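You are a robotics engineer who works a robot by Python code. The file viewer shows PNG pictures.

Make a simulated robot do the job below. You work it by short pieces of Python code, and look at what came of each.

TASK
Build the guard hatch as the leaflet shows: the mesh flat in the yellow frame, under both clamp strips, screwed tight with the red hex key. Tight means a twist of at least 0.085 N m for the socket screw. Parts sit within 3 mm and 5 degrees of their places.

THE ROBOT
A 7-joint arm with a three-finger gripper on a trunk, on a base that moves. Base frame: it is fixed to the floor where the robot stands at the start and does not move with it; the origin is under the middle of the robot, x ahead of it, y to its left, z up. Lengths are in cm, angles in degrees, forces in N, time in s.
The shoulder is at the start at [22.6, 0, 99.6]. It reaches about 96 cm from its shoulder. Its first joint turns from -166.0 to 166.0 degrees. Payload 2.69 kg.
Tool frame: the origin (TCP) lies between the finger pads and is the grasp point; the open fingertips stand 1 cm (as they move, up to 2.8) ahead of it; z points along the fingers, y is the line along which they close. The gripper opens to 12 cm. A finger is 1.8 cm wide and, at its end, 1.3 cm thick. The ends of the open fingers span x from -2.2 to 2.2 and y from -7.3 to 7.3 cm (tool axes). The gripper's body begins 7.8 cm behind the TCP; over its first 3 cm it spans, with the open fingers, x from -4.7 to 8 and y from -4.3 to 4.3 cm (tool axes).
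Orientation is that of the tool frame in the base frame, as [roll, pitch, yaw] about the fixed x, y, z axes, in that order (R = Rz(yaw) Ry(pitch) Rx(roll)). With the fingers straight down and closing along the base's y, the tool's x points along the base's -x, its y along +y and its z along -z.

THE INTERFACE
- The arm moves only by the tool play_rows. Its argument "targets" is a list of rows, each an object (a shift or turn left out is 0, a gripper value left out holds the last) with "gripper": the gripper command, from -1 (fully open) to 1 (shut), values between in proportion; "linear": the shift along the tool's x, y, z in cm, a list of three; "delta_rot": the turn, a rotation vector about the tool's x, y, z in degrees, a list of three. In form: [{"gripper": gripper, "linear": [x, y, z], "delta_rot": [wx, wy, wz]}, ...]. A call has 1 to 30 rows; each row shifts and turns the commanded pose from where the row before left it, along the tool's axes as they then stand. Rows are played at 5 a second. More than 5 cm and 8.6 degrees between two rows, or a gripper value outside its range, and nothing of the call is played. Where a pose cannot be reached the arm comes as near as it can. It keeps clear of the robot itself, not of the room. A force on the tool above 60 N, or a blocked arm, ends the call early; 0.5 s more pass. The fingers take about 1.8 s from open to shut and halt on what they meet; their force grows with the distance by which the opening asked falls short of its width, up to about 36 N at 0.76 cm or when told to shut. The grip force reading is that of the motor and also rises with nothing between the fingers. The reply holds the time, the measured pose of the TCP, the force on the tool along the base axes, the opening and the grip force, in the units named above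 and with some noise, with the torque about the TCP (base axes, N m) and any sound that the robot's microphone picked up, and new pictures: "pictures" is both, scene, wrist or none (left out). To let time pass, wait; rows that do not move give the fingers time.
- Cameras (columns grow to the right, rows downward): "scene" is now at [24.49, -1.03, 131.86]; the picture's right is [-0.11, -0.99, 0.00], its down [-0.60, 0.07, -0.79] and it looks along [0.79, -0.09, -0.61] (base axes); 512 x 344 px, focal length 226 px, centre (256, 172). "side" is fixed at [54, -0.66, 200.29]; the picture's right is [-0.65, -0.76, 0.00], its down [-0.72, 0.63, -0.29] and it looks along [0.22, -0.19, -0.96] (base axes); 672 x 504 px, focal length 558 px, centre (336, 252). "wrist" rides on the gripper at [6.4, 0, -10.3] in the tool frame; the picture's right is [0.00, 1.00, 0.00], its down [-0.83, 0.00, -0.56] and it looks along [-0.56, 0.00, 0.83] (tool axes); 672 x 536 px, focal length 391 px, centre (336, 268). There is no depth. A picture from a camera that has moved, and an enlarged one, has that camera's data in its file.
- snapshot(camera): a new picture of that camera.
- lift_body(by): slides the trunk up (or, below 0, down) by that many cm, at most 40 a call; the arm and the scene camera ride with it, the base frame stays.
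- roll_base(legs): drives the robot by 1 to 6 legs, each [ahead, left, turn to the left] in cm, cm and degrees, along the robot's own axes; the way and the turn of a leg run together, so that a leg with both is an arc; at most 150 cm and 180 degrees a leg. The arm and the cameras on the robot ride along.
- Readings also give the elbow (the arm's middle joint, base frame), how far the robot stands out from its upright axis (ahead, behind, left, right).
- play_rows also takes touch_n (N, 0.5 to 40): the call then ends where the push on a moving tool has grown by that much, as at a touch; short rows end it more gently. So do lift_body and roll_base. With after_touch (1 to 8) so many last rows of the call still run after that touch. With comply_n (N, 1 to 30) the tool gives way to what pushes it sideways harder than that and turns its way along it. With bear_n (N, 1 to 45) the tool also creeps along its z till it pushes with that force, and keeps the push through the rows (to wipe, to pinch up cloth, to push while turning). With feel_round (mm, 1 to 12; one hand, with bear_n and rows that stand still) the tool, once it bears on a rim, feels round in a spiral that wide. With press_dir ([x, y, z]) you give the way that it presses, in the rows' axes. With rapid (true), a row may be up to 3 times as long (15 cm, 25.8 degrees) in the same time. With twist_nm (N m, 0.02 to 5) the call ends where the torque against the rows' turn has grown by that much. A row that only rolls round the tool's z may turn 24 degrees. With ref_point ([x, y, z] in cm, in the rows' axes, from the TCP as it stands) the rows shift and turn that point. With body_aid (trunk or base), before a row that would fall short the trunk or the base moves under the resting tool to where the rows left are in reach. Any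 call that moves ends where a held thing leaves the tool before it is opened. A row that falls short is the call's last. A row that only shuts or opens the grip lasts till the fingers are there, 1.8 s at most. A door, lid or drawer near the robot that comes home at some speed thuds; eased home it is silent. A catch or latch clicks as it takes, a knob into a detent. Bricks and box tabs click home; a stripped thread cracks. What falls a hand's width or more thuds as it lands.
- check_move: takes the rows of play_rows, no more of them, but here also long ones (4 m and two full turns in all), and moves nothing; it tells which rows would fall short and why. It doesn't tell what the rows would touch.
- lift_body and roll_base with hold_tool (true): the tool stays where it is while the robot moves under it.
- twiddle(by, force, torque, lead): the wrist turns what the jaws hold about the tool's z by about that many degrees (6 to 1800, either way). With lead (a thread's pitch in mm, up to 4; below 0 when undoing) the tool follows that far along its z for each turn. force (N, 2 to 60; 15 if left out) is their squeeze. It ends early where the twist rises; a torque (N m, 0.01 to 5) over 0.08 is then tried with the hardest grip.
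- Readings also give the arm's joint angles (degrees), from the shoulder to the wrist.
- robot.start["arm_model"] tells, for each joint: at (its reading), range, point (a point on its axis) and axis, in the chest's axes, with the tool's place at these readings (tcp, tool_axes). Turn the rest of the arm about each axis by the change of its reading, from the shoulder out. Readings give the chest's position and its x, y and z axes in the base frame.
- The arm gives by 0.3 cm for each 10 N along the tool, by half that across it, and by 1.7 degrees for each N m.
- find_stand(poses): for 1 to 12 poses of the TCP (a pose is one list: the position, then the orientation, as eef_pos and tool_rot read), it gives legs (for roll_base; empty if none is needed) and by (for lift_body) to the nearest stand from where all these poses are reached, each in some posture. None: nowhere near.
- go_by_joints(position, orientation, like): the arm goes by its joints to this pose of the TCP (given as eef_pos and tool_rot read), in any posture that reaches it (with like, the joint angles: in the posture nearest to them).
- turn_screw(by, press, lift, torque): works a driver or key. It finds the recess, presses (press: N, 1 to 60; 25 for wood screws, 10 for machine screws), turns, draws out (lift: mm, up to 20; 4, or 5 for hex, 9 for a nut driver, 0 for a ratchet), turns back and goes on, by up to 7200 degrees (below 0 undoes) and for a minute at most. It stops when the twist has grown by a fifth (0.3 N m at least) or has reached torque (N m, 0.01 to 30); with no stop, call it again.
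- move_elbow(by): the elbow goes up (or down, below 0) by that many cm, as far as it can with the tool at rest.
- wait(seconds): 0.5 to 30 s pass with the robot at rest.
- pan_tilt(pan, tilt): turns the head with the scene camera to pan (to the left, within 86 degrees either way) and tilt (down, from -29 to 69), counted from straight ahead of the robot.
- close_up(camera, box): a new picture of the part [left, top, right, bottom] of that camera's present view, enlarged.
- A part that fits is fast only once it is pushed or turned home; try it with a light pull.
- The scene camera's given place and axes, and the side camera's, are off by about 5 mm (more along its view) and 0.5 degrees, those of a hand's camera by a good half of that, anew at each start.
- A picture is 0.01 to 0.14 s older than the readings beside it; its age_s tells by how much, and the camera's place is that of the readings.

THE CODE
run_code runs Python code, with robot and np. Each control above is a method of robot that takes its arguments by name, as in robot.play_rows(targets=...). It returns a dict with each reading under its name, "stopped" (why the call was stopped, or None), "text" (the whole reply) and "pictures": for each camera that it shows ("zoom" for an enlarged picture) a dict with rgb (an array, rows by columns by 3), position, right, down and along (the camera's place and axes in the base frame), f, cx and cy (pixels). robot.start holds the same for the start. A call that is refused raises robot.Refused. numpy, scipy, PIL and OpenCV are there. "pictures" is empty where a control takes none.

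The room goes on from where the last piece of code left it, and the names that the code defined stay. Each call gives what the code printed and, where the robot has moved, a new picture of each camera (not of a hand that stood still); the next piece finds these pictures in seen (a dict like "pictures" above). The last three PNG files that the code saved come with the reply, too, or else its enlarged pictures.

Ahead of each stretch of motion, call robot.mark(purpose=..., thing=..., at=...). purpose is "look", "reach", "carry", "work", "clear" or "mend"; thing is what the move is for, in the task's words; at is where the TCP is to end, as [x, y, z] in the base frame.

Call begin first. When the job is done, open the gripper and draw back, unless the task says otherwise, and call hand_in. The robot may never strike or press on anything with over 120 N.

Request:
begin()

```text
The code runs in /workdir/runs/start0.
time_s: 0.0
eef_pos: [44.94, 14.03, 107.59]
tool_rot: [-180.0, 0.0, 180.0]
ft_force: [0.0, 0.0, -0.7]
wrist_torque: [0.0, -0.02, 0.0]
gripper_width: 12.0
gripper_force: 0.0
joint angles: [-99.1, 108.9, 42.4, 121.8, 44.8, 115.0, 138.3]
elbow: [19.87, 33.25, 113.58]
trunk travel left (down, up): [-57.3, 4.1]
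robot x, y, heading: [0.14, 0.42, -0.0]
stands out: [50.1, 30.6, 40.9, 30.6]
chest position: [12.61, 0.04, 99.52]
chest axes: [[1.0, 0.0, 0.0], [0.0, 1.0, 0.0], [0.0, 0.0, 1.0]]
head pan, tilt: [-6.6, 37.4]
at 0 s; pictures: scene, wrist, side
```

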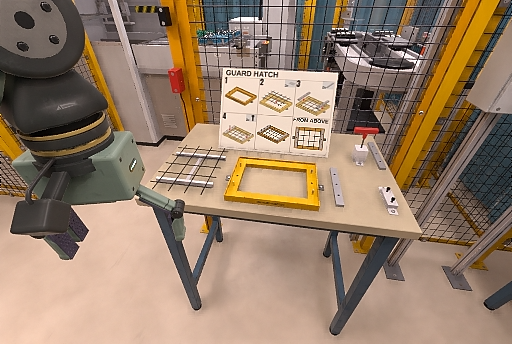

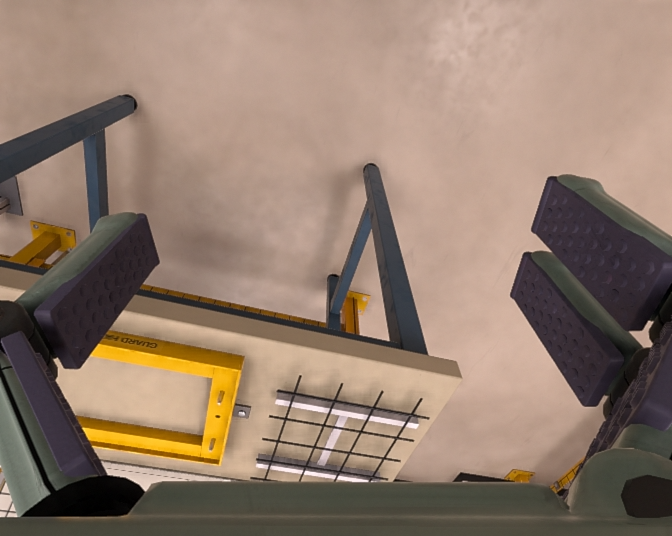

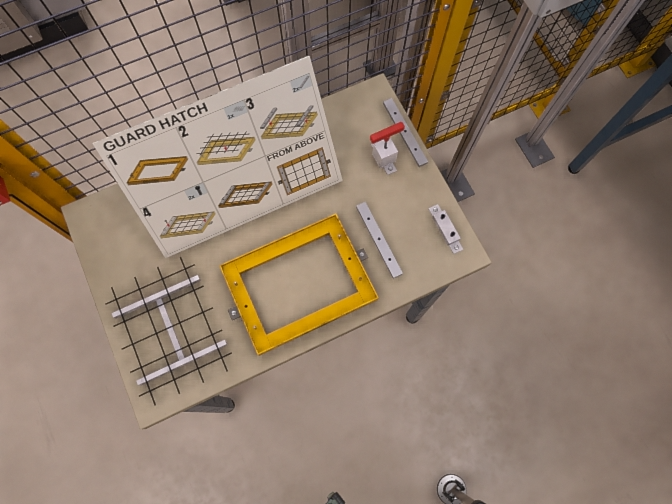

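```python
from PIL import Image
import json
def save(p,name): Image.fromarray(np.asarray(p['rgb']).astype('uint8')).save(name)
def zoom(cam,box,name=None):
    r=robot.close_up(camera=cam,box=list(box)); p=r['pictures']['zoom']
    if name: save(p,name)
    return p
print(robot.start.keys()); print(robot.start['arm_model'])
for k,p in robot.start['pictures'].items(): print(k,{a:b for a,b in p.items() if a!='rgb'})
z1=zoom('scene',[212,62,344,162],'a.png'); print({a:b for a,b in z1.items() if a!='rgb'}, z1['rgb'].shape)
z2=zoom('side',[85,50,355,260],'b.png')
z3=zoom('side',[210,200,390,360],'c.png')
```

```text
dict_keys(['stopped', 'text', 'time_s', 'eef_pos', 'tool_rot', 'ft_force', 'wrist_torque', 'gripper_width', 'gripper_force', 'joint angles', 'elbow', 'trunk travel left (down, up)', 'robot x, y, heading', 'stands out', 'chest position', 'chest axes', 'head pan, tilt', 'pictures', 'arm_model'])
{'at': [-99.08, 108.94, 42.41, 121.82, 44.76, 114.96, 138.33], 'range': [[-164.0, 164.0], [-66.0, 124.0], [-147.0, 147.0], [2.0, 147.0], [-164.0, 164.0], [-115.0, 115.0], [-172.0, 172.0]], 'point': [[10.0, 0.0, 10.0], [10.0, 0.0, 0.0], [8.39, 10.09, 3.51], [7.11, 33.16, 14.15], [15.77, 28.77, 21.28], [32.33, 14.01, 31.62], [32.34, 14.01, 24.62]], 'axis': [[0.0, 0.0, -1.0], [0.9875, 0.1578, 0.0], [-0.1493, 0.934, 0.3246], [0.6945, 0.3327, -0.6379], [0.6767, -0.6031, 0.4222], [0.6651, 0.7467, 0.0006], [0.0006, 0.0002, -1.0]], 'slides': [False, False, False, False, False, False, False], 'tcp': [32.35, 14.02, 8.08], 'tool_axes': [[-1.0, 0.0004, -0.0006], [0.0004, 1.0, 0.0002], [0.0006, 0.0002, -1.0]]}
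scene {'position': array([ 24.49,  -1.03, 131.86]), 'right': array([-0.1142, -0.9935,  0.    ]), 'down': array([-0.6035,  0.0693, -0.7944]), 'along': array([ 0.7892, -0.0907, -0.6075]), 'f': 225.9, 'cx': 256.0, 'cy': 172.0, 'age_s': 0.017}
wrist {'position': array([ 38.47,  14.02, 117.87]), 'right': array([-4.3e-03,  1.0e+00,  8.0e-04]), 'down': array([0.8305, 0.0031, 0.5569]), 'along': array([ 0.5569,  0.0031, -0.8305]), 'f': 391.1, 'cx': 336.0, 'cy': 268.0, 'age_s': 0.034}
side {'position': array([ 54.  ,  -0.66, 200.29]), 'right': array([-0.654 , -0.7565,  0.    ]), 'down': array([-0.725 ,  0.6268, -0.2857]), 'along': array([ 0.2161, -0.1868, -0.9583]), 'f': 557.6, 'cx': 336.0, 'cy': 252.0, 'age_s': 0.076}
{'position': array([ 24.49,  -1.03, 131.86]), 'right': array([-0.1142, -0.9935,  0.    ]), 'down': array([-0.6035,  0.0693, -0.7944]), 'along': array([ 0.7892, -0.0907, -0.6075]), 'f': 776.9, 'cx': 180.3, 'cy': 378.4, 'age_s': 0.017} (344, 512, 3)
at 0 s; pictures: a.png, b.png, c.png
```

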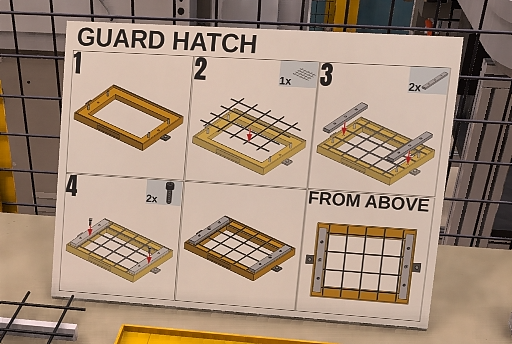

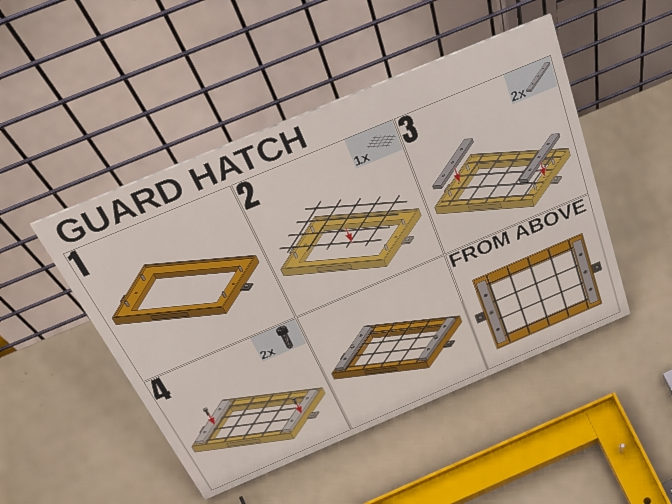

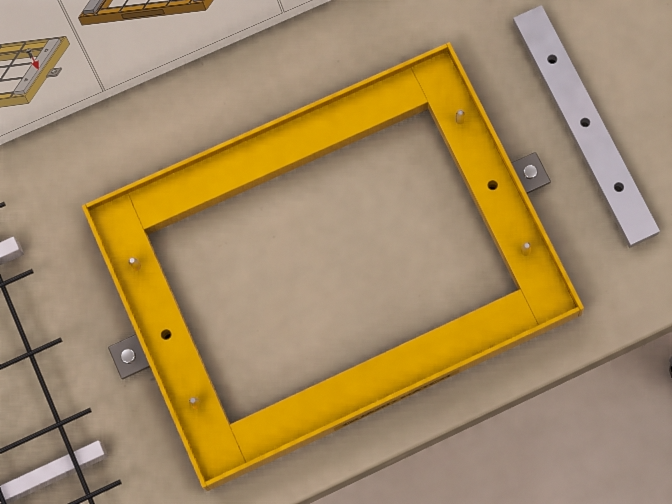

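```python
ims=[]
for b in ([250,75,296,115],[290,77,336,117],[216,112,262,152],[250,115,296,155]):
    ims.append(zoom('scene',b)['rgb'])
Image.fromarray(np.vstack([np.hstack(ims[:2]),np.hstack(ims[2:])])).save('a.png')
zoom('scene',[285,118,337,153],'b.png')
zoom('side',[265,135,345,200],'c.png')
```

```text
at 0 s; pictures: a.png, b.png, c.png
```

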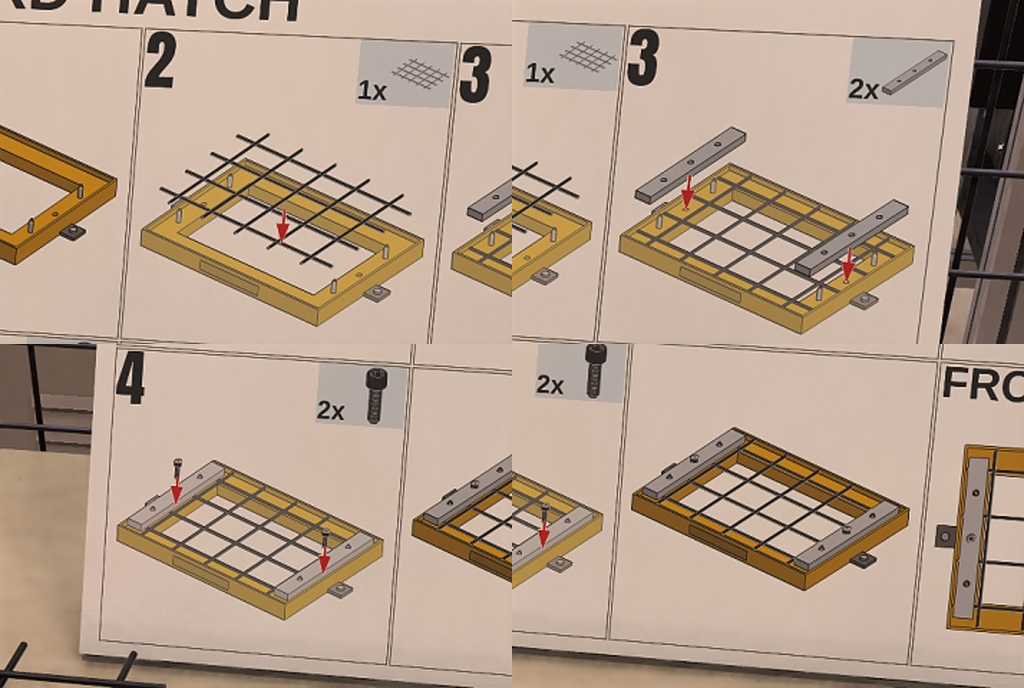

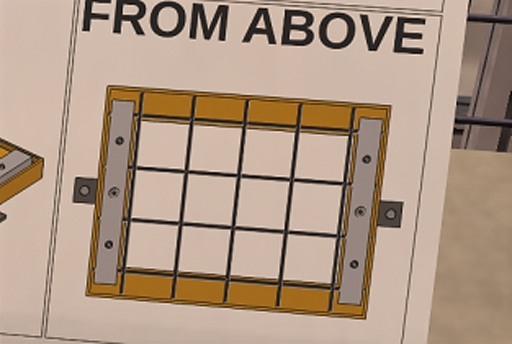

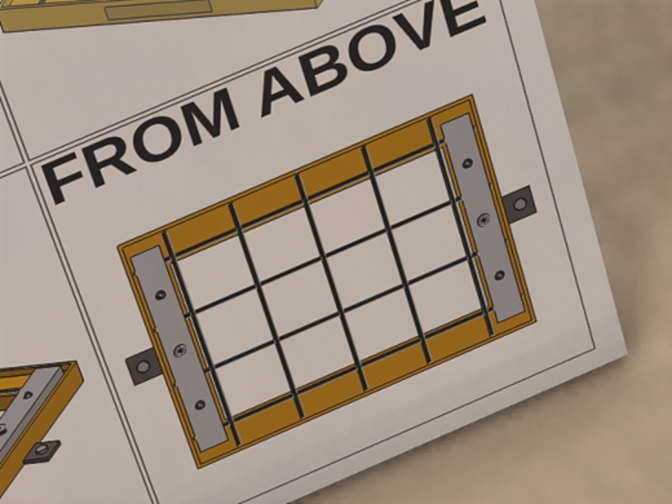

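```python
zm=zoom('side',[75,250,275,410],'a.png')
zk=zoom('side',[345,92,457,176],'b.png')
zs=zoom('side',[352,195,470,283],'c.png')
```

```text
at 0 s; pictures: a.png, b.png, c.png
```

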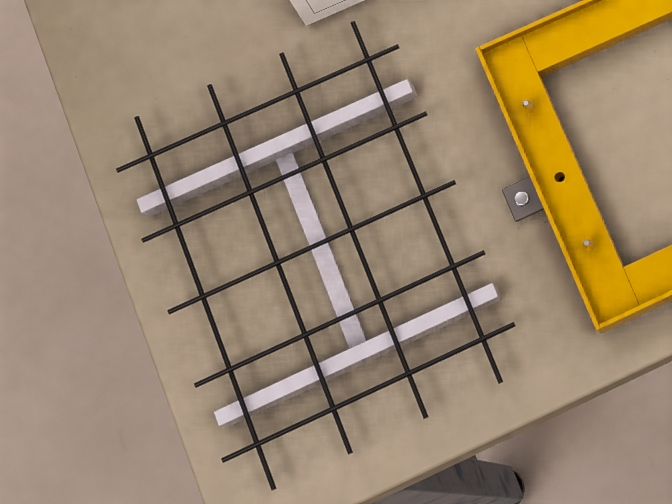

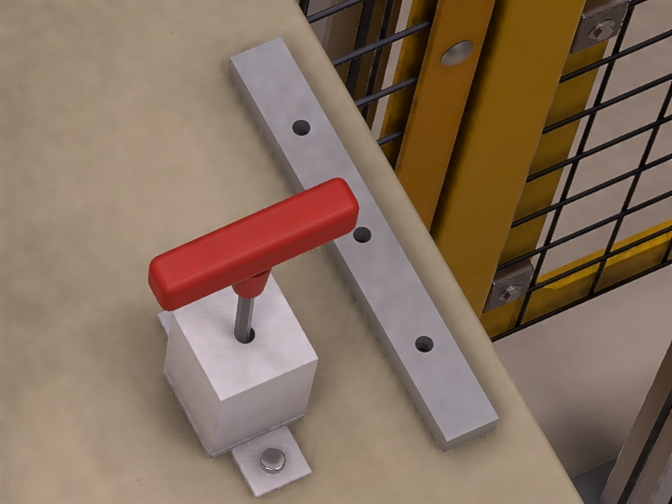

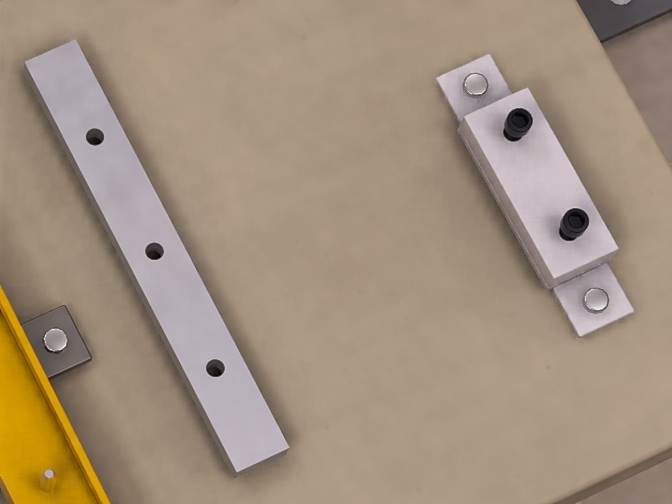

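```python
cm=zoom('scene',[145,140,235,200],'a.png')
ck=zoom('scene',[330,122,402,172],'b.png')
cs=zoom('scene',[322,162,408,220],'c.png')
```

```text
at 0 s; pictures: a.png, b.png, c.png
```

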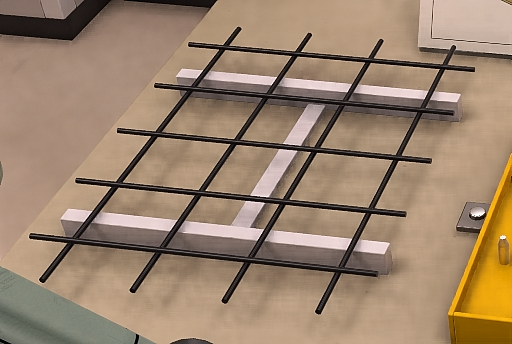

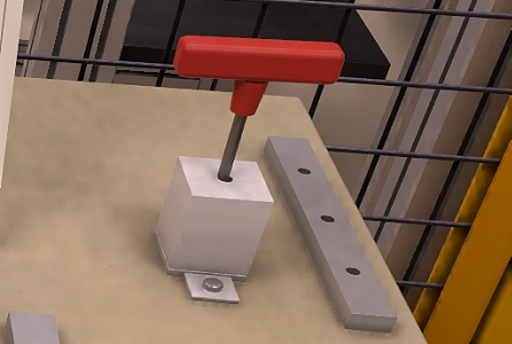

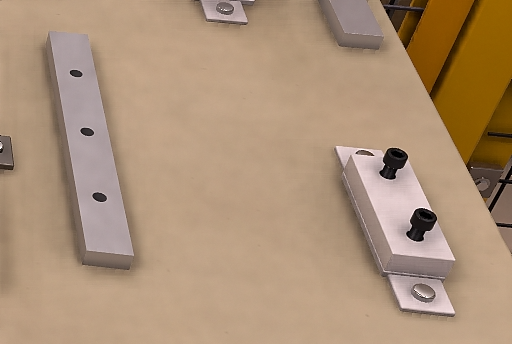

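```python
cf=zoom('scene',[218,148,330,222],'a.png')
def ray(p,u,v):
    d=np.array(p['along'])+np.array(p['right'])*(u-p['cx'])/p['f']+np.array(p['down'])*(v-p['cy'])/p['f']
    return np.array(p['position'],float),d/np.linalg.norm(d)
def tri(*obs):
    A=np.zeros((3,3));b=np.zeros(3);rs=[ray(*o) for o in obs]
    for o,d in rs:
        M=np.eye(3)-np.outer(d,d);A+=M;b+=M@o
    x=np.linalg.solve(A,b)
    return x,[float(np.linalg.norm(np.cross(x-o,d))) for o,d in rs]
def onz(p,u,v,z):
    o,d=ray(p,u,v);return o+d*(z-o[2])/d[2]
def proj(p,X):
    d=np.array(X,float)-p['position'];w=d@p['along']
    return np.array([p['cx']+p['f']*(d@p['right'])/w,p['cy']+p['f']*(d@p['down'])/w]).T
np.set_printoptions(precision=2,suppress=True,linewidth=160)
pts={'s1h0':[(zs,95,136),(cs,76,73)],'s1h1':[(zs,154.5,251),(cs,87,131.5)],'s1h2':[(zs,215,368),(cs,99.5,197.5)],
's2h0':[(zk,301.5,127.5),(ck,304,171)],'s2h1':[(zk,362,234.5),(ck,327.5,219)],'s2h2':[(zk,424,343.5),(ck,353,271)],
'scA':[(zs,518,121),(cs,396,153)],'scB':[(zs,574.5,221),(cs,424.5,214)],'bolt':[(zs,596,299),(cs,423,291)],
'keyhole':[(zk,245,335),(ck,225,178)],'kbolt':[(zk,273,459),(ck,213,284)],
'm00':[(zm,151,157),(cm,222,47)],'m03':[(zm,367,59),(cm,445,67)],'m40':[(zm,257,444),(cm,70,241)],'m43':[(zm,482,339),(cm,340,269)]}
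for k,o in pts.items():
    x,e=tri(*o);print(k,x,np.round(e,2))
```

```text
s1h0 [ 80.95 -33.81  85.14] [0.3 0.3]
s1h1 [ 75.99 -32.42  85.14] [0.3 0.3]
s1h2 [ 71.07 -31.06  85.07] [0.3 0.3]
s2h0 [ 96.31 -55.87  85.14] [0.31 0.31]
s2h1 [ 91.38 -54.52  85.1 ] [0.32 0.32]
s2h2 [ 86.44 -53.14  85.12] [0.32 0.32]
scA [ 70.37 -45.75  87.22] [0.32 0.32]
scB [ 66.1  -44.57  87.22] [0.32 0.32]
bolt [ 63.61 -43.96  84.65] [0.29 0.29]
keyhole [ 89.84 -46.56  89.22] [0.32 0.32]
kbolt [ 86.82 -45.75  84.6 ] [0.3 0.3]
m00 [101.72  18.2   86.44] [0.26 0.26]
m03 [97.86  3.35 86.19] [0.36 0.36]
m40 [82.16 23.76 86.17] [0.17 0.17]
m43 [78.07  8.9  86.18] [0.29 0.29]
at 0 s; pictures: a.png
```

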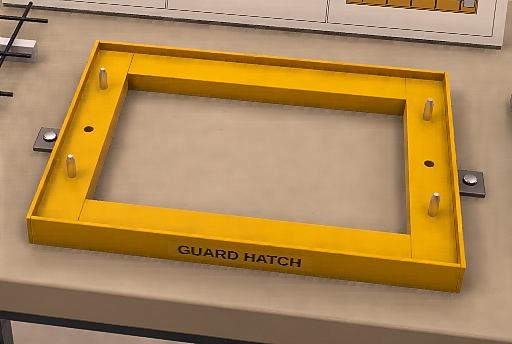

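```python
cg=zoom('scene',[0,110,230,265],'a.png')
wg=zoom('wrist',[440,150,672,430],'b.png')
wg2=zoom('wrist',[0,190,250,470],'c.png')
pts={'holeL':[(z3,166,334.5),(cf,88.5,129)],'holeR':[(z3,492.5,185),(cf,429,163.5)],
'pinLF':[(z3,131.5,260.5),(cf,102.5,69)],'pinLN':[(z3,192.5,400.5),(cf,69,157)],'pinRF':[(z3,460.5,113),(cf,430,100)],'pinRN':[(z3,527,245),(cf,436,194)],
'rimLF':[(z3,83,206.5),(cf,96,40.5)],'rimRF':[(z3,450.5,43),(cf,448.5,72)],'rimRN':[(z3,584,309.5),(cf,466,267)],'rimLN':[(z3,204,487),(cf,26,218)],
'inLF':[(z3,144.5,229),(cf,128,73.5)],'inRF':[(z3,427,102),(cf,405,100)],'inRN':[(z3,521,289.5),(cf,410.5,234)],'inLN':[(z3,230,423.5),(cf,84,199)],
'hL':[(zk,157,275),(ck,178,42)],'hR':[(zk,350,192),(ck,341,48)],
'kbNL':[(zk,219,400),(ck,186,196)],'kbNR':[(zk,318,357),(ck,274,201)],
's2NL':[(zk,446,442),(ck,351,315)],'s2NR':[(zk,499,419),(ck,397,317)],'s2FL':[(zk,230,57),(ck,268,137)],'s2FR':[(zk,281,37),(ck,307,139)]}
th=np.radians(-15.5);U=np.array([np.cos(th),np.sin(th),0]);V=np.array([-np.sin(th),np.cos(th),0])
for k,o in pts.items():
    x,e=tri(*o);print(k,x,np.round(e,2),'uv',round(x@U,2),round(x@V,2))
```

```text
holeL [83.18 -1.35 85.74] [0.25 0.25] uv 80.51 20.93
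holeR [ 76.71 -24.5   85.72] [0.28 0.28] uv 80.46 -3.11
pinLF [88.11 -2.71 87.47] [0.27 0.27] uv 85.63 20.94
pinLN [78.26  0.08 87.33] [0.2 0.2] uv 75.39 20.99
pinRF [ 81.58 -25.85  87.47] [0.29 0.29] uv 85.52 -3.11
pinRN [ 71.77 -23.14  87.44] [0.27 0.27] uv 75.35 -3.11
rimLF [93.47 -2.51 86.53] [0.23 0.23] uv 90.74 22.56
rimRF [ 86.1  -28.88  86.52] [0.3 0.3] uv 90.68 -4.82
rimRN [ 66.16 -23.29  86.53] [0.31 0.31] uv 69.98 -4.76
rimLN [73.63  3.01 86.37] [0.18 0.18] uv 70.14 22.58
inLF [89.78 -4.72 85.72] [0.25 0.25] uv 87.78 19.44
inRF [ 84.15 -25.03  85.63] [0.29 0.29] uv 87.78 -1.63
inRN [ 70.01 -21.14  85.81] [0.28 0.28] uv 73.12 -1.66
inLN [75.84 -0.78 85.63] [0.16 0.16] uv 73.29 19.52
hL [ 91.17 -42.68  96.6 ] [0.21 0.21] uv 99.26 -16.76
hR [ 89.   -49.81  96.94] [0.32 0.32] uv 99.07 -24.22
kbNL [ 88.64 -44.03  89.03] [0.19 0.19] uv 97.18 -18.74
kbNR [ 87.44 -47.98  89.2 ] [0.32 0.32] uv 97.08 -22.87
s2NL [ 82.93 -51.03  84.98] [0.33 0.33] uv 93.56 -27.01
s2NR [ 82.28 -53.09  85.16] [0.3 0.3] uv 93.48 -29.17
s2FL [100.48 -55.93  85.  ] [0.32 0.32] uv 111.77 -27.04
s2FR [ 99.78 -57.97  85.14] [0.31 0.31] uv 111.64 -29.2
at 0 s; pictures: a.png, b.png, c.png
```

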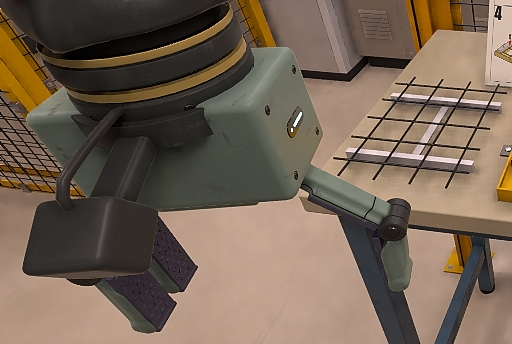

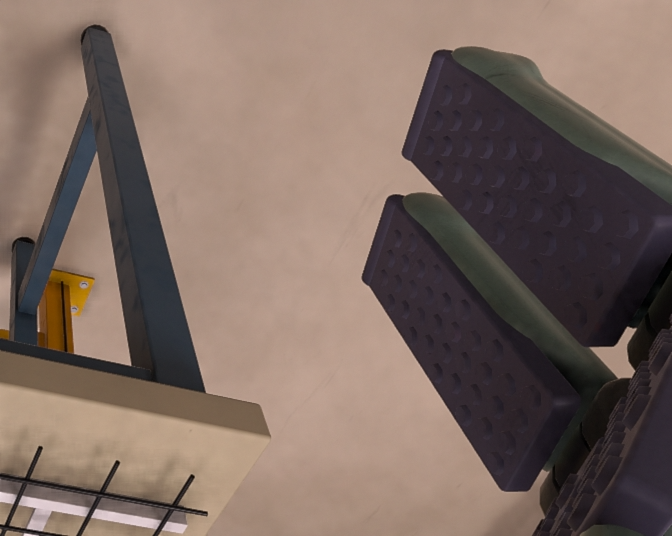

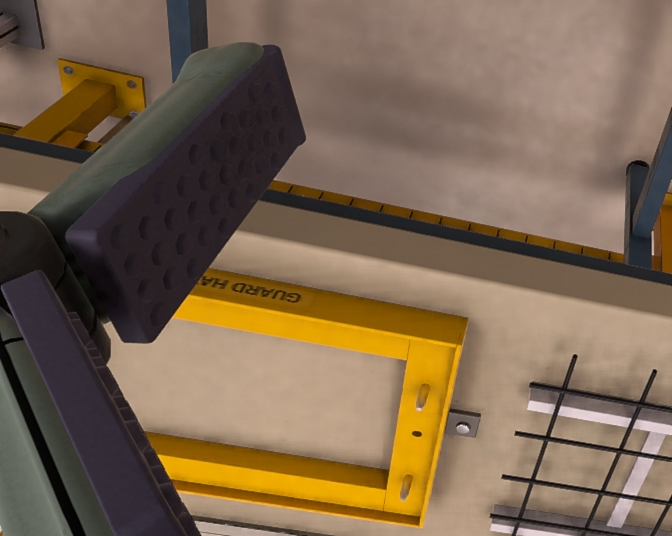

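```python
import cv2
from scipy import ndimage as ndi, optimize as opt
from scipy.spatial.transform import Rotation as Rot
SZ={'scene':(512,344),'side':(672,504),'wrist':(672,536)}
def snap(cam):
    r=robot.snapshot(camera=cam); p=r['pictures'][cam]; p['cam']=cam; p['r']={k:v for k,v in r.items() if k!='pictures'}; return p
def shot(cam,X,k=6,full=None):
    full=full or snap(cam); W,H=SZ[cam]; c=proj(full,X)
    w,h=W/k,H/k
    l=int(np.clip(c[0]-w/2,0,W-w)); t=int(np.clip(c[1]-h/2,0,H-h))
    r=robot.close_up(camera=cam,box=[l,t,min(W,int(round(l+w))),min(H,int(round(t+h)))]); p=r['pictures']['zoom']; p['cam']=cam
    p['r']={k:v for k,v in r.items() if k!='pictures'}
    return p
def gray(p): return p['rgb'].astype(float)@np.array([.5,.4,.1])
def circ(p,X,r,lo=.55,hi=1.5,sign=1,search=1.2,dbg=None):
    """fit a horizontal circle's image (dark inside if sign=1); returns pixel centre, radius cm, rms"""
    g=ndi.gaussian_filter(gray(p),0.8); X=np.array(X,float)
    an=np.linspace(0,2*np.pi,48,endpoint=False); D=np.c_[np.cos(an),np.sin(an),0*an]
    def samp(P):
        q=proj(p,P.reshape(-1,3))-0.5
        return ndi.map_coordinates(g,[q[:,1],q[:,0]],order=1,mode='nearest').reshape(P.shape[:-1])
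    if search:
        s=np.arange(-search,search+.01,r/4); G=np.array([[a,b,0] for a in s for b in s])+X
        o=sign*samp(G[:,None]+D[None]*r*1.4); i=sign*samp(G[:,None]+D[None]*r*.6)
        sc=np.percentile(o-i,20,axis=1); X=G[np.argmax(sc)]
    rr=r
    for it in range(3):
        rs=np.linspace(lo*r,hi*r,60); S=samp(X+D[:,None]*rs[None,:,None]); d=sign*np.gradient(S,axis=1)
        d=np.clip(d-0.5*d.max(1,keepdims=True),0,None)+1e-12
        e=(d*rs).sum(1)/d.sum(1); E=X+D*e[:,None]
        f=opt.least_squares(lambda a:np.hypot(E[:,0]-a[0],E[:,1]-a[1])-a[2],[X[0],X[1],r],loss='soft_l1',f_scale=.01)
        X=np.array([f.x[0],f.x[1],X[2]]);rr=f.x[2]
    c=proj(p,X)
    if dbg is not None:
        q=proj(p,X+D*rr); h=max(14,int(np.abs(q-c).max()*1.8)); k=160/(2*h)
        M=np.array([[k,0,80-k*(c[0]-.5)],[0,k,80-k*(c[1]-.5)]]); im=cv2.warpAffine(np.ascontiguousarray(p['rgb']),M,(160,160),flags=cv2.INTER_CUBIC)
        for a in q[::2]: cv2.circle(im,tuple(np.round((a-c)*k+80).astype(int).tolist()),1,(0,255,0),-1)
        dbg.append(im)
    return c,rr,float(np.median(np.abs(f.fun)))
def sheet(ims,name,n=6):
    ims=list(ims)
    while len(ims)%n: ims.append(np.zeros_like(ims[0]))
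    Image.fromarray(np.vstack([np.hstack(ims[i:i+n]) for i in range(0,len(ims),n)])).save(name)
P={'holeL':[83.18,-1.35,85.74],'holeR':[76.71,-24.5,85.72],'s1h0':[80.95,-33.81,85.14],'s1h1':[75.99,-32.42,85.14],'s1h2':[71.07,-31.06,85.07],
's2h0':[96.31,-55.87,85.14],'s2h1':[91.38,-54.52,85.1],'s2h2':[86.44,-53.14,85.12]}
P={k:np.array(v) for k,v in P.items()}
OBS=[];dbg=[]
for cam in ('side','scene'):
    fu=snap(cam)
    for k,X in P.items():
        p=shot(cam,X,6,fu);c,r,e=circ(p,X,.33,dbg=dbg,search=.7);print(cam,k,c,round(r,3),round(e,3));OBS.append((cam+'0',k,p,c))
fw=snap('wrist');print(fw['r']['text'])
p=shot('wrist',P['holeL'],6,fw);c,r,e=circ(p,P['holeL'],.33,dbg=dbg);print(c,r,e,onz(p,*c,85.74));OBS.append(('wrist0','holeL',p,c))
sheet(dbg,'a.png')
w0m=zoom('wrist',[235,355,445,500],'b.png');w0m['cam']='wrist'
sd=robot.start['pictures']['side'];sc=robot.start['pictures']['scene']
for n,(u,v) in dict(tNL=(143,428),tNR=(491,264),tFR=(383,74),tFL=(62,207),lfL=(167,257),lfR=(342,180)).items():
    x=onz(sd,u,v,84.2);print(n,x,round(x@U,1),round(x@V,1))
for o in ([(sd,94,142),(sc,221,68)],[(sd,310,56),(sc,339,72)]):
    x,e=tri(*o);print('leaf top',x,round(x@U,1),round(x@V,1))
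for (u,v) in ((196,305),(335,331)):
    x=onz(sc,u,v,0);print('foot',x,round(x@U,1),round(x@V,1))
```

```text
side holeL [336.22 259.19] 0.344 0.003
side holeR [334.2  256.77] 0.344 0.003
side s1h0 [334.07 256.72] 0.343 0.002
side s1h1 [330.79 257.2 ] 0.344 0.002
side s1h2 [328.92 260.38] 0.344 0.002
side s2h0 [331.3  259.75] 0.345 0.002
side s2h1 [332.25 258.86] 0.343 0.002
side s2h2 [328.35 260.14] 0.344 0.002
scene holeL [267.38 178.75] 0.343 0.004
scene holeR [264.42 176.03] 0.344 0.006
scene s1h0 [263.   177.17] 0.338 0.004
scene s1h1 [268.33 176.19] 0.345 0.003
scene s1h2 [268.88 176.23] 0.343 0.004
scene s2h0 [265.5  174.12] 0.335 0.008
scene s2h1 [267.77 173.67] 0.343 0.009
scene s2h2 [265.97 177.35] 0.34 0.008
taken
[341.   292.92] 0.3526261357497342 0.0025263918469381197 [83.82 -1.44 85.74]
tNL [77.65 29.55 84.2 ] 66.9 49.2
tNR [ 56.25 -46.83  84.2 ] 66.7 -30.1
tFR [106.54 -61.    84.2 ] 119.0 -30.3
tFL [127.98  16.02  84.2 ] 119.0 49.6
lfL [103.27   5.15  84.2 ] 98.1 32.6
lfR [ 92.13 -35.42  84.2 ] 98.2 -9.5
leaf top [117.56   1.38 111.12] 112.9 32.7
leaf top [105.89 -39.62 111.3 ] 112.6 -9.9
foot [81.42 25.21  0.  ] 71.7 46.1
foot [ 61.17 -45.04   0.  ] 71.0 -27.1
at 0 s; pictures: a.png, b.png
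```

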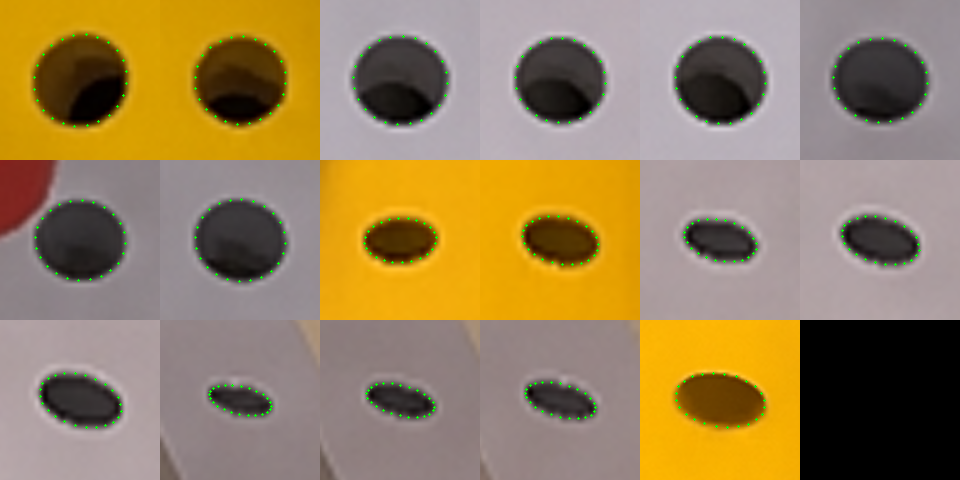

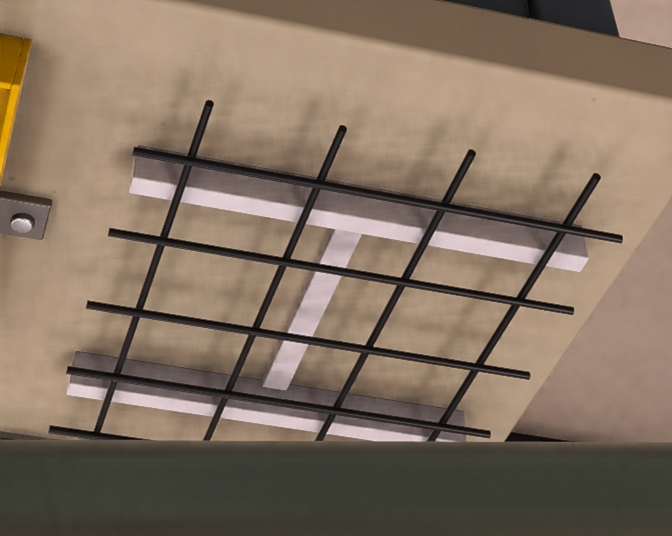

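```python
def wires(m):
    cx,cy,z,yaw,pit,d=m[:6]; a=np.radians(yaw); e=np.array([np.cos(a),np.sin(a),0]); n=np.array([-np.sin(a),np.cos(a),0]); C=np.array([cx,cy,z])
    W=[(C+n*pit*(i-1.5),e,[-2.3,-1.7,-1.3,-.7,-.3,.3,.7,1.3,1.7,2.3]) for i in range(4)]
    W+=[(C+e*pit*(i-2)+[0,0,d],n,[-1.8,-1.2,-.8,-.2,.2,.8,1.2,1.8]) for i in range(5)]
    return W
def meshobs(p,m,s=.9,name=None):
    g=ndi.gaussian_filter(gray(p),.7);H,Wd=g.shape;out=[];im=np.ascontiguousarray(p['rgb']).copy()
    for i,(C,e,ts) in enumerate(wires(m)):
        for t in ts:
            X=C+e*t*m[4]
            if (X-p['position'])@p['along']<3: continue
            q=proj(p,X);q2=proj(p,X+e*.1);tt=(q2-q)/np.linalg.norm(q2-q);nn=np.array([-tt[1],tt[0]])
            ppc=p['f']/((X-p['position'])@p['along']);ss=np.arange(-s*ppc,s*ppc,.2)
            Q=q+ss[:,None,None]*nn+np.linspace(-.15,.15,7)[None,:,None]*ppc*tt
            if Q.min()<2 or Q[...,0].max()>Wd-2 or Q[...,1].max()>H-2: continue
            pr=ndi.map_coordinates(g,[Q[...,1]-.5,Q[...,0]-.5],order=1).mean(1)
            w=int(.3*ppc/.2);j=np.argmin(ndi.uniform_filter1d(pr,w));d=np.gradient(pr)
            if j-w<1 or j+w>len(pr)-2 or min(pr[j-w],pr[j+w])<pr[j-w//2:j+w//2].mean()+45: continue
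            def ed(a,b,sg):
                dd=sg*d[a:b];dd=np.clip(dd-.5*dd.max(),0,None);return (dd*ss[a:b]).sum()/dd.sum()
            a,b=ed(j-w,j,-1),ed(j,j+w,1);c=q+nn*(a+b)/2;wd=(b-a)/ppc
            if .24<wd<.48: out.append((i,c,wd));cv2.circle(im,(int(c[0]),int(c[1])),2,(0,255,0),-1)
    if name: Image.fromarray(im).save(name)
    return out
m0=[89.95,13.55,86.1,-15.4,5.12,.3]
MOBS=[]
zm['cam']='side';cm['cam']='scene'
for tag,p,n,mm in (('side0',zm,'a.png',m0),('scene0',cm,'b.png',m0),('wrist0',w0m,'c.png',[90.6,13.5]+m0[2:])):
    o=meshobs(p,mm,name=n);MOBS.append((tag,p,o));print(tag,len(o),np.median([a[2] for a in o]))
fing0=[zoom('wrist',b) for b in ([90,195,202,285],[505,160,617,250],[485,235,597,325])]
def uv(u,v,z=0): return U*u+V*v+np.array([0,0,z])
def touv(X): X=np.array(X,float); return np.array([X@U,X@V,X[2]])
poses=[list(uv(83,37,88.5))+[180,0,-105.5],list(uv(80.4,8.9,88.5))+[180,0,-15.5],list(uv(105,-28,87))+[180,0,-15.5],list(uv(105,-28,102))+[180,0,-15.5],
list(uv(76,-25,89))+[180,0,-15.5],list(uv(99,-21,106))+[180,0,-105.5],list(uv(80.4,21,100))+[180,0,-105.5]]
print(robot.find_stand(poses=[[float(a) for a in p] for p in poses])['text'])
```

```text
side0 79 0.3188525902429821
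scene0 74 0.32772271703104117
wrist0 64 0.33538655545034957
legs: [[30.0, -22.5, 0.0]]
by: 0.0
at 0 s; pictures: scene, wrist, side, a.png, b.png, c.png
```

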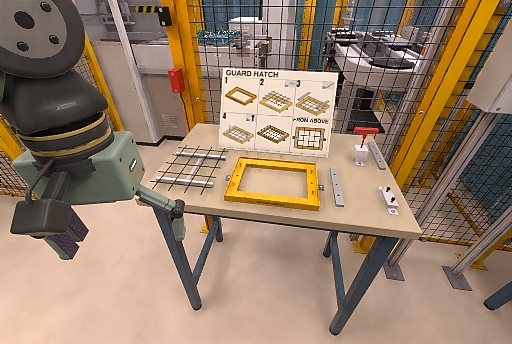

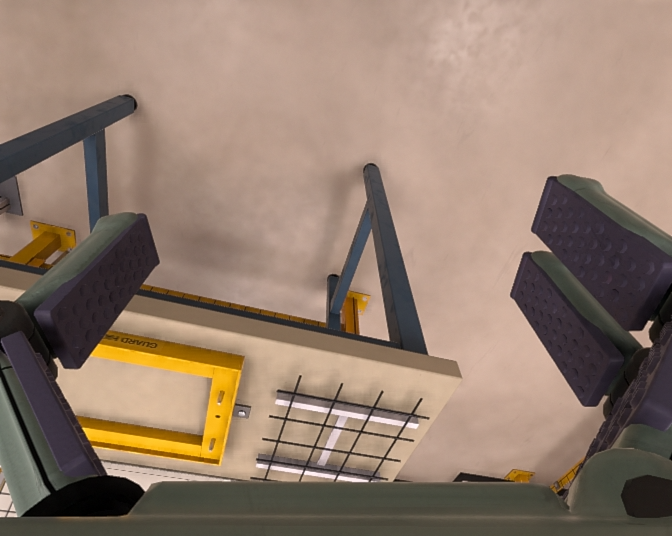

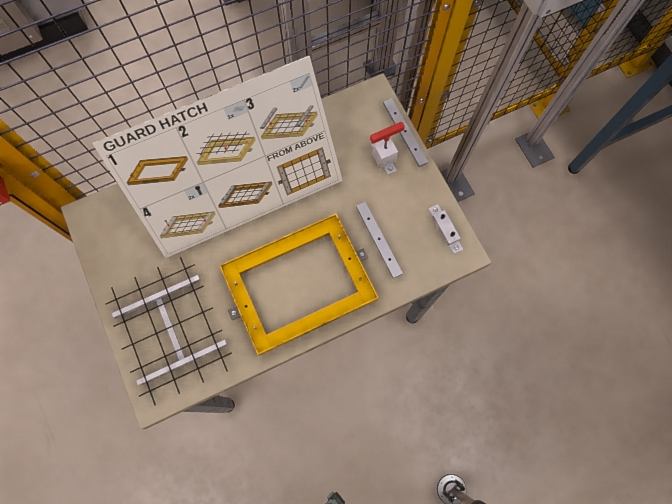

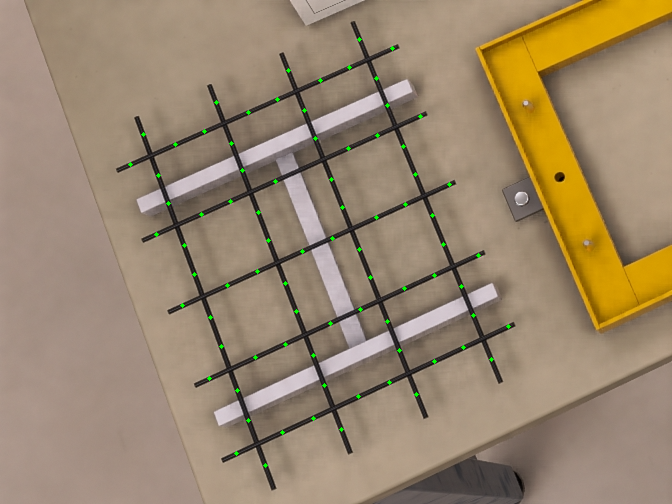

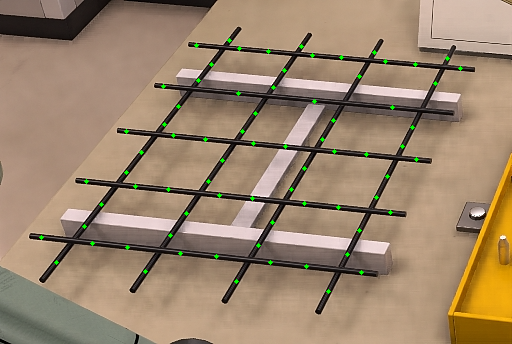

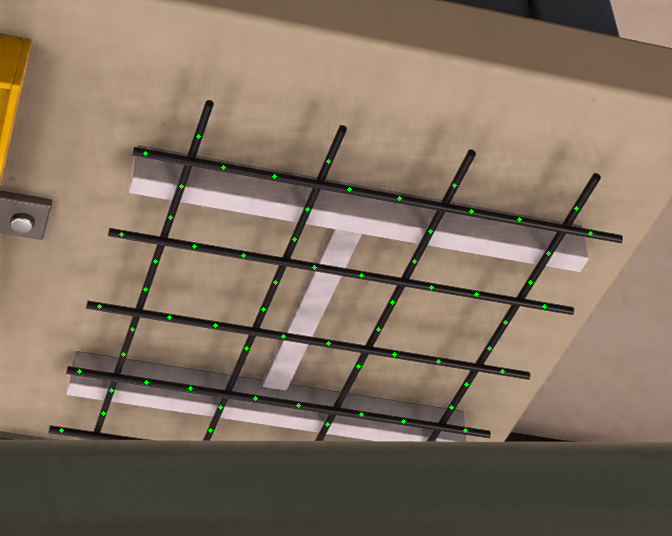

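```python
AM=robot.start['arm_model'];Q0=np.array(AM['at']);RNG=np.array(AM['range']);AP=np.array(AM['point']);AX=np.array(AM['axis']);AX/=np.linalg.norm(AX,axis=1)[:,None]
def fk(q):
    R=np.eye(3);t=np.zeros(3);pts=[]
    for i in range(7):
        pts.append(R@AP[i]+t);Ri=Rot.from_rotvec(AX[i]*np.radians(q[i]-Q0[i])).as_matrix()
        t=t+R@(AP[i]-Ri@AP[i]);R=R@Ri
    return R@np.array(AM['tcp'])+t,R@np.array(AM['tool_axes']).T,np.array(pts)
def RM(rpy): return Rot.from_euler('xyz',rpy,degrees=True).as_matrix()
def down(yaw): return RM([180,0,yaw])
def ik(X,R,stand,q0,zc=99.52):
    Rb=RM([0,0,stand[2]]);C=np.array([stand[0],stand[1],zc])+Rb@np.array([12.47,-.38,0]);Xc=Rb.T@(X-C);Rc=Rb.T@R
    def f(q):
        x,r,_=fk(q);return np.r_[x-Xc,20*Rot.from_matrix(r@Rc.T).as_rotvec(),.001*(q-q0),.1*((q-RNG.mean(1))/(np.ptp(RNG,axis=1)/2))**7]
    s=opt.least_squares(f,np.clip(q0,RNG[:,0]+1,RNG[:,1]-1),bounds=(RNG[:,0],RNG[:,1]));return s.x,np.linalg.norm(s.fun[:6]),touv(C+Rb@fk(s.x)[2][3])
seq=[('mesh',83,37,96,-105.5),('mesh',83,37,88.5,-105.5),('frame',80.4,8.9,88.5,-15.5),('s1',82,-11,87,-15.5),('R',80.4,-3,88.5,-15.5),('s2',105,-28,87,-15.5),('s2hi',105,-28,101,-15.5),('L',80.4,21,88.5,-15.5),('scr',76,-25,89,-15.5),('key',99,-20.5,97,-105.5),('keyhi',99,-20.5,104,-105.5),('kR',80.4,-3,101,-105.5),('kL',80.4,21,101,-105.5)]
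for su,sv in ((24,-4),(28,-4)):
    b=uv(su,sv);st=[b[0],b[1],-15.5];print('stand',np.round(st,1));q=Q0
    for n,u,v,z,y in seq:
        q,e,el=ik(uv(u,v,z),down(y),st,q);print(' ',n,q.round(0),round(e,2),el.round(0))
for p_ in poses: print(np.round(p_,1),robot.find_stand(poses=[[float(a) for a in p_]])['text'].replace('\n',' '))
```

```text
stand [ 22.1 -10.3 -15.5]
  mesh [-93. 109.  82.  83.  71. 100.  97.] 0.0 [ 48.  30. 112.]
  mesh [-94. 105.  87.  88.  75.  94.  95.] 0.0 [ 48.  31. 109.]
  frame [-89. 108.  77. 127.  68.  89. -40.] 0.0 [ 51.  30. 111.]
  s1 [-57. 105.  78. 128.  71.  89. -73.] 0.0 [ 68.  23. 110.]
  R [-71. 104.  74. 131.  69.  93. -63.] 0.0 [ 61.  27. 109.]
  s2 [-12. 103.  91.  67.  78.  94. -55.] 0.0 [ 82.  -1. 107.]
  s2hi [ -6. 114.  89.  52.  71. 105. -48.] 0.0 [ 80.  -4. 114.]
  L [-97. 103.  78. 116.  73.  95. -21.] 0.0 [ 46.  31. 108.]
  scr [-33. 107.  76. 127.  68.  90. -97.] 0.0 [ 77.  11. 111.]
  key [-27. 110.  80.  82.  72. 102.  31.] 0.0 [ 78.   8. 112.]
  keyhi [-24. 116.  78.  74.  67. 107.  34.] 0.0 [ 77.   6. 116.]
  kR [-70. 112.  59. 120.  55. 103.  30.] 0.0 [ 61.  25. 114.]
  kL [-95. 112.  67. 105.  62. 104.  72.] 0.0 [ 47.  29. 114.]
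stand [ 25.9 -11.3 -15.5]
  mesh [-99. 109.  80.  89.  70. 100.  97.] 0.0 [ 48.  29. 112.]
  mesh [-101.  105.   85.   94.   75.   94.   95.] 0.0 [ 48.  30. 109.]
  frame [-95. 108.  74. 133.  66.  88. -40.] 0.0 [ 51.  30. 112.]
  s1 [-59. 106.  76. 135.  69.  89. -77.] 0.0 [ 71.  23. 110.]
  R [-75. 103.  71. 138.  67.  93. -66.] 0.0 [ 63.  28. 109.]
  s2 [-16. 103.  89.  78.  77.  93. -62.] 0.0 [ 85.   2. 108.]
  s2hi [-12. 114.  84.  65.  70. 105. -57.] 0.0 [ 83.  -1. 114.]
  L [-103.  102.   76.  122.   73.   95.  -21.] 0.0 [ 46.  31. 108.]
  scr [ -32.  108.   74.  133.   66.   89. -103.] 0.0 [ 81.  11. 112.]
  key [-31. 109.  77.  91.  70. 102.  25.] 0.0 [ 81.  10. 112.]
  keyhi [-29. 115.  74.  84.  65. 107.  28.] 0.0 [ 80.   8. 116.]
  kR [-74. 111.  55. 126.  52. 103.  27.] 0.0 [ 62.  26. 114.]
  kL [-102.  111.   64.  111.   60.  104.   72.] 0.0 [ 47.  28. 114.]
[  89.9   13.5   88.5  180.     0.  -105.5] legs: [[15.0, 0.0, 0.0]] by: 0.0
[ 79.9 -12.9  88.5 180.    0.  -15.5] legs: [[7.5, 0.0, 0.0]] by: 0.0
[ 93.7 -55.   87.  180.    0.  -15.5] legs: [[22.5, -30.0, 0.0]] by: 0.0
[ 93.7 -55.  102.  180.    0.  -15.5] legs: [[30.0, -30.0, 0.0]] by: 0.0
[ 66.6 -44.4  89.  180.    0.  -15.5] legs: [[7.5, -7.5, 0.0]] by: 0.0
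[  89.8  -46.7  106.   180.     0.  -105.5] legs: [[30.0, -15.0, 0.0]] by: 0.0
[  83.1   -1.2  100.   180.     0.  -105.5] legs: [[7.5, 0.0, 0.0]] by: 0.0
at 0 s; pictures: scene, wrist, side
```

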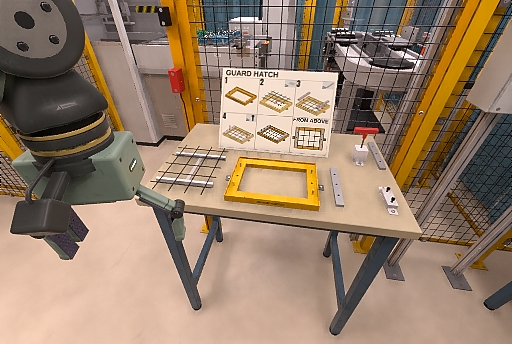

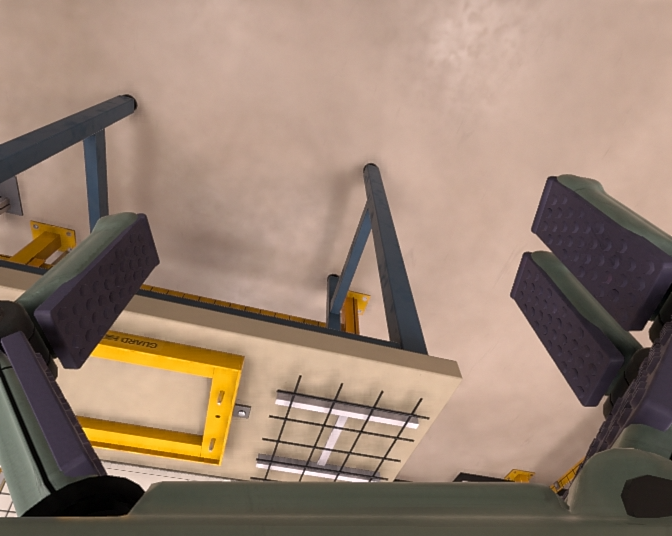

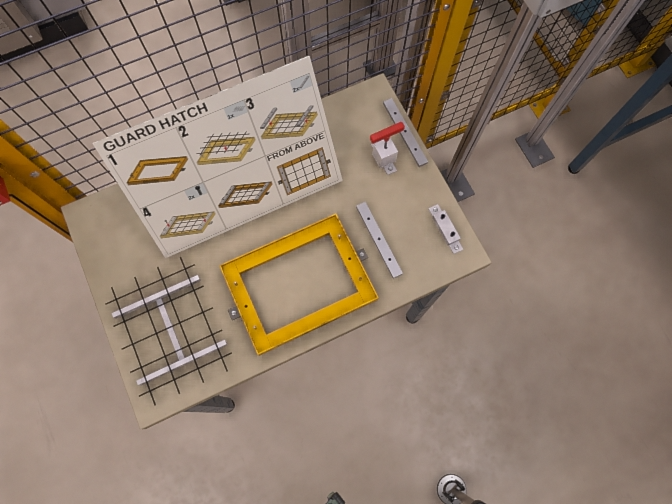

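```python
robot.mark(purpose='reach',thing='mesh',at=[71.0,-9.0,107.6])
r=robot.roll_base(legs=[[25.6,-10.8,-12.0]]);print(r['text'])
```

```text
time_s: 2.2
eef_pos: [71.19, -9.27, 107.61]
tool_rot: [-180.0, 0.0, 167.9]
ft_force: [0.0, -0.2, -0.4]
wrist_torque: [0.01, -0.02, 0.0]
gripper_width: 12.0
gripper_force: 0.1
joint angles: [-99.1, 108.9, 42.4, 121.8, 44.8, 115.0, 138.3]
elbow: [50.44, 14.71, 113.55]
trunk travel left (down, up): [-57.3, 4.1]
robot x, y, heading: [24.29, -13.57, -12.2]
stands out: [50.1, 30.6, 40.9, 30.6]
chest position: [36.53, -16.1, 99.57]
chest axes: [[0.9775, -0.2111, -0.0002], [0.2111, 0.9775, 0.0001], [0.0001, -0.0001, 1.0]]
head pan, tilt: [-6.6, 37.4]
at 2 s; pictures: scene, wrist, side
```

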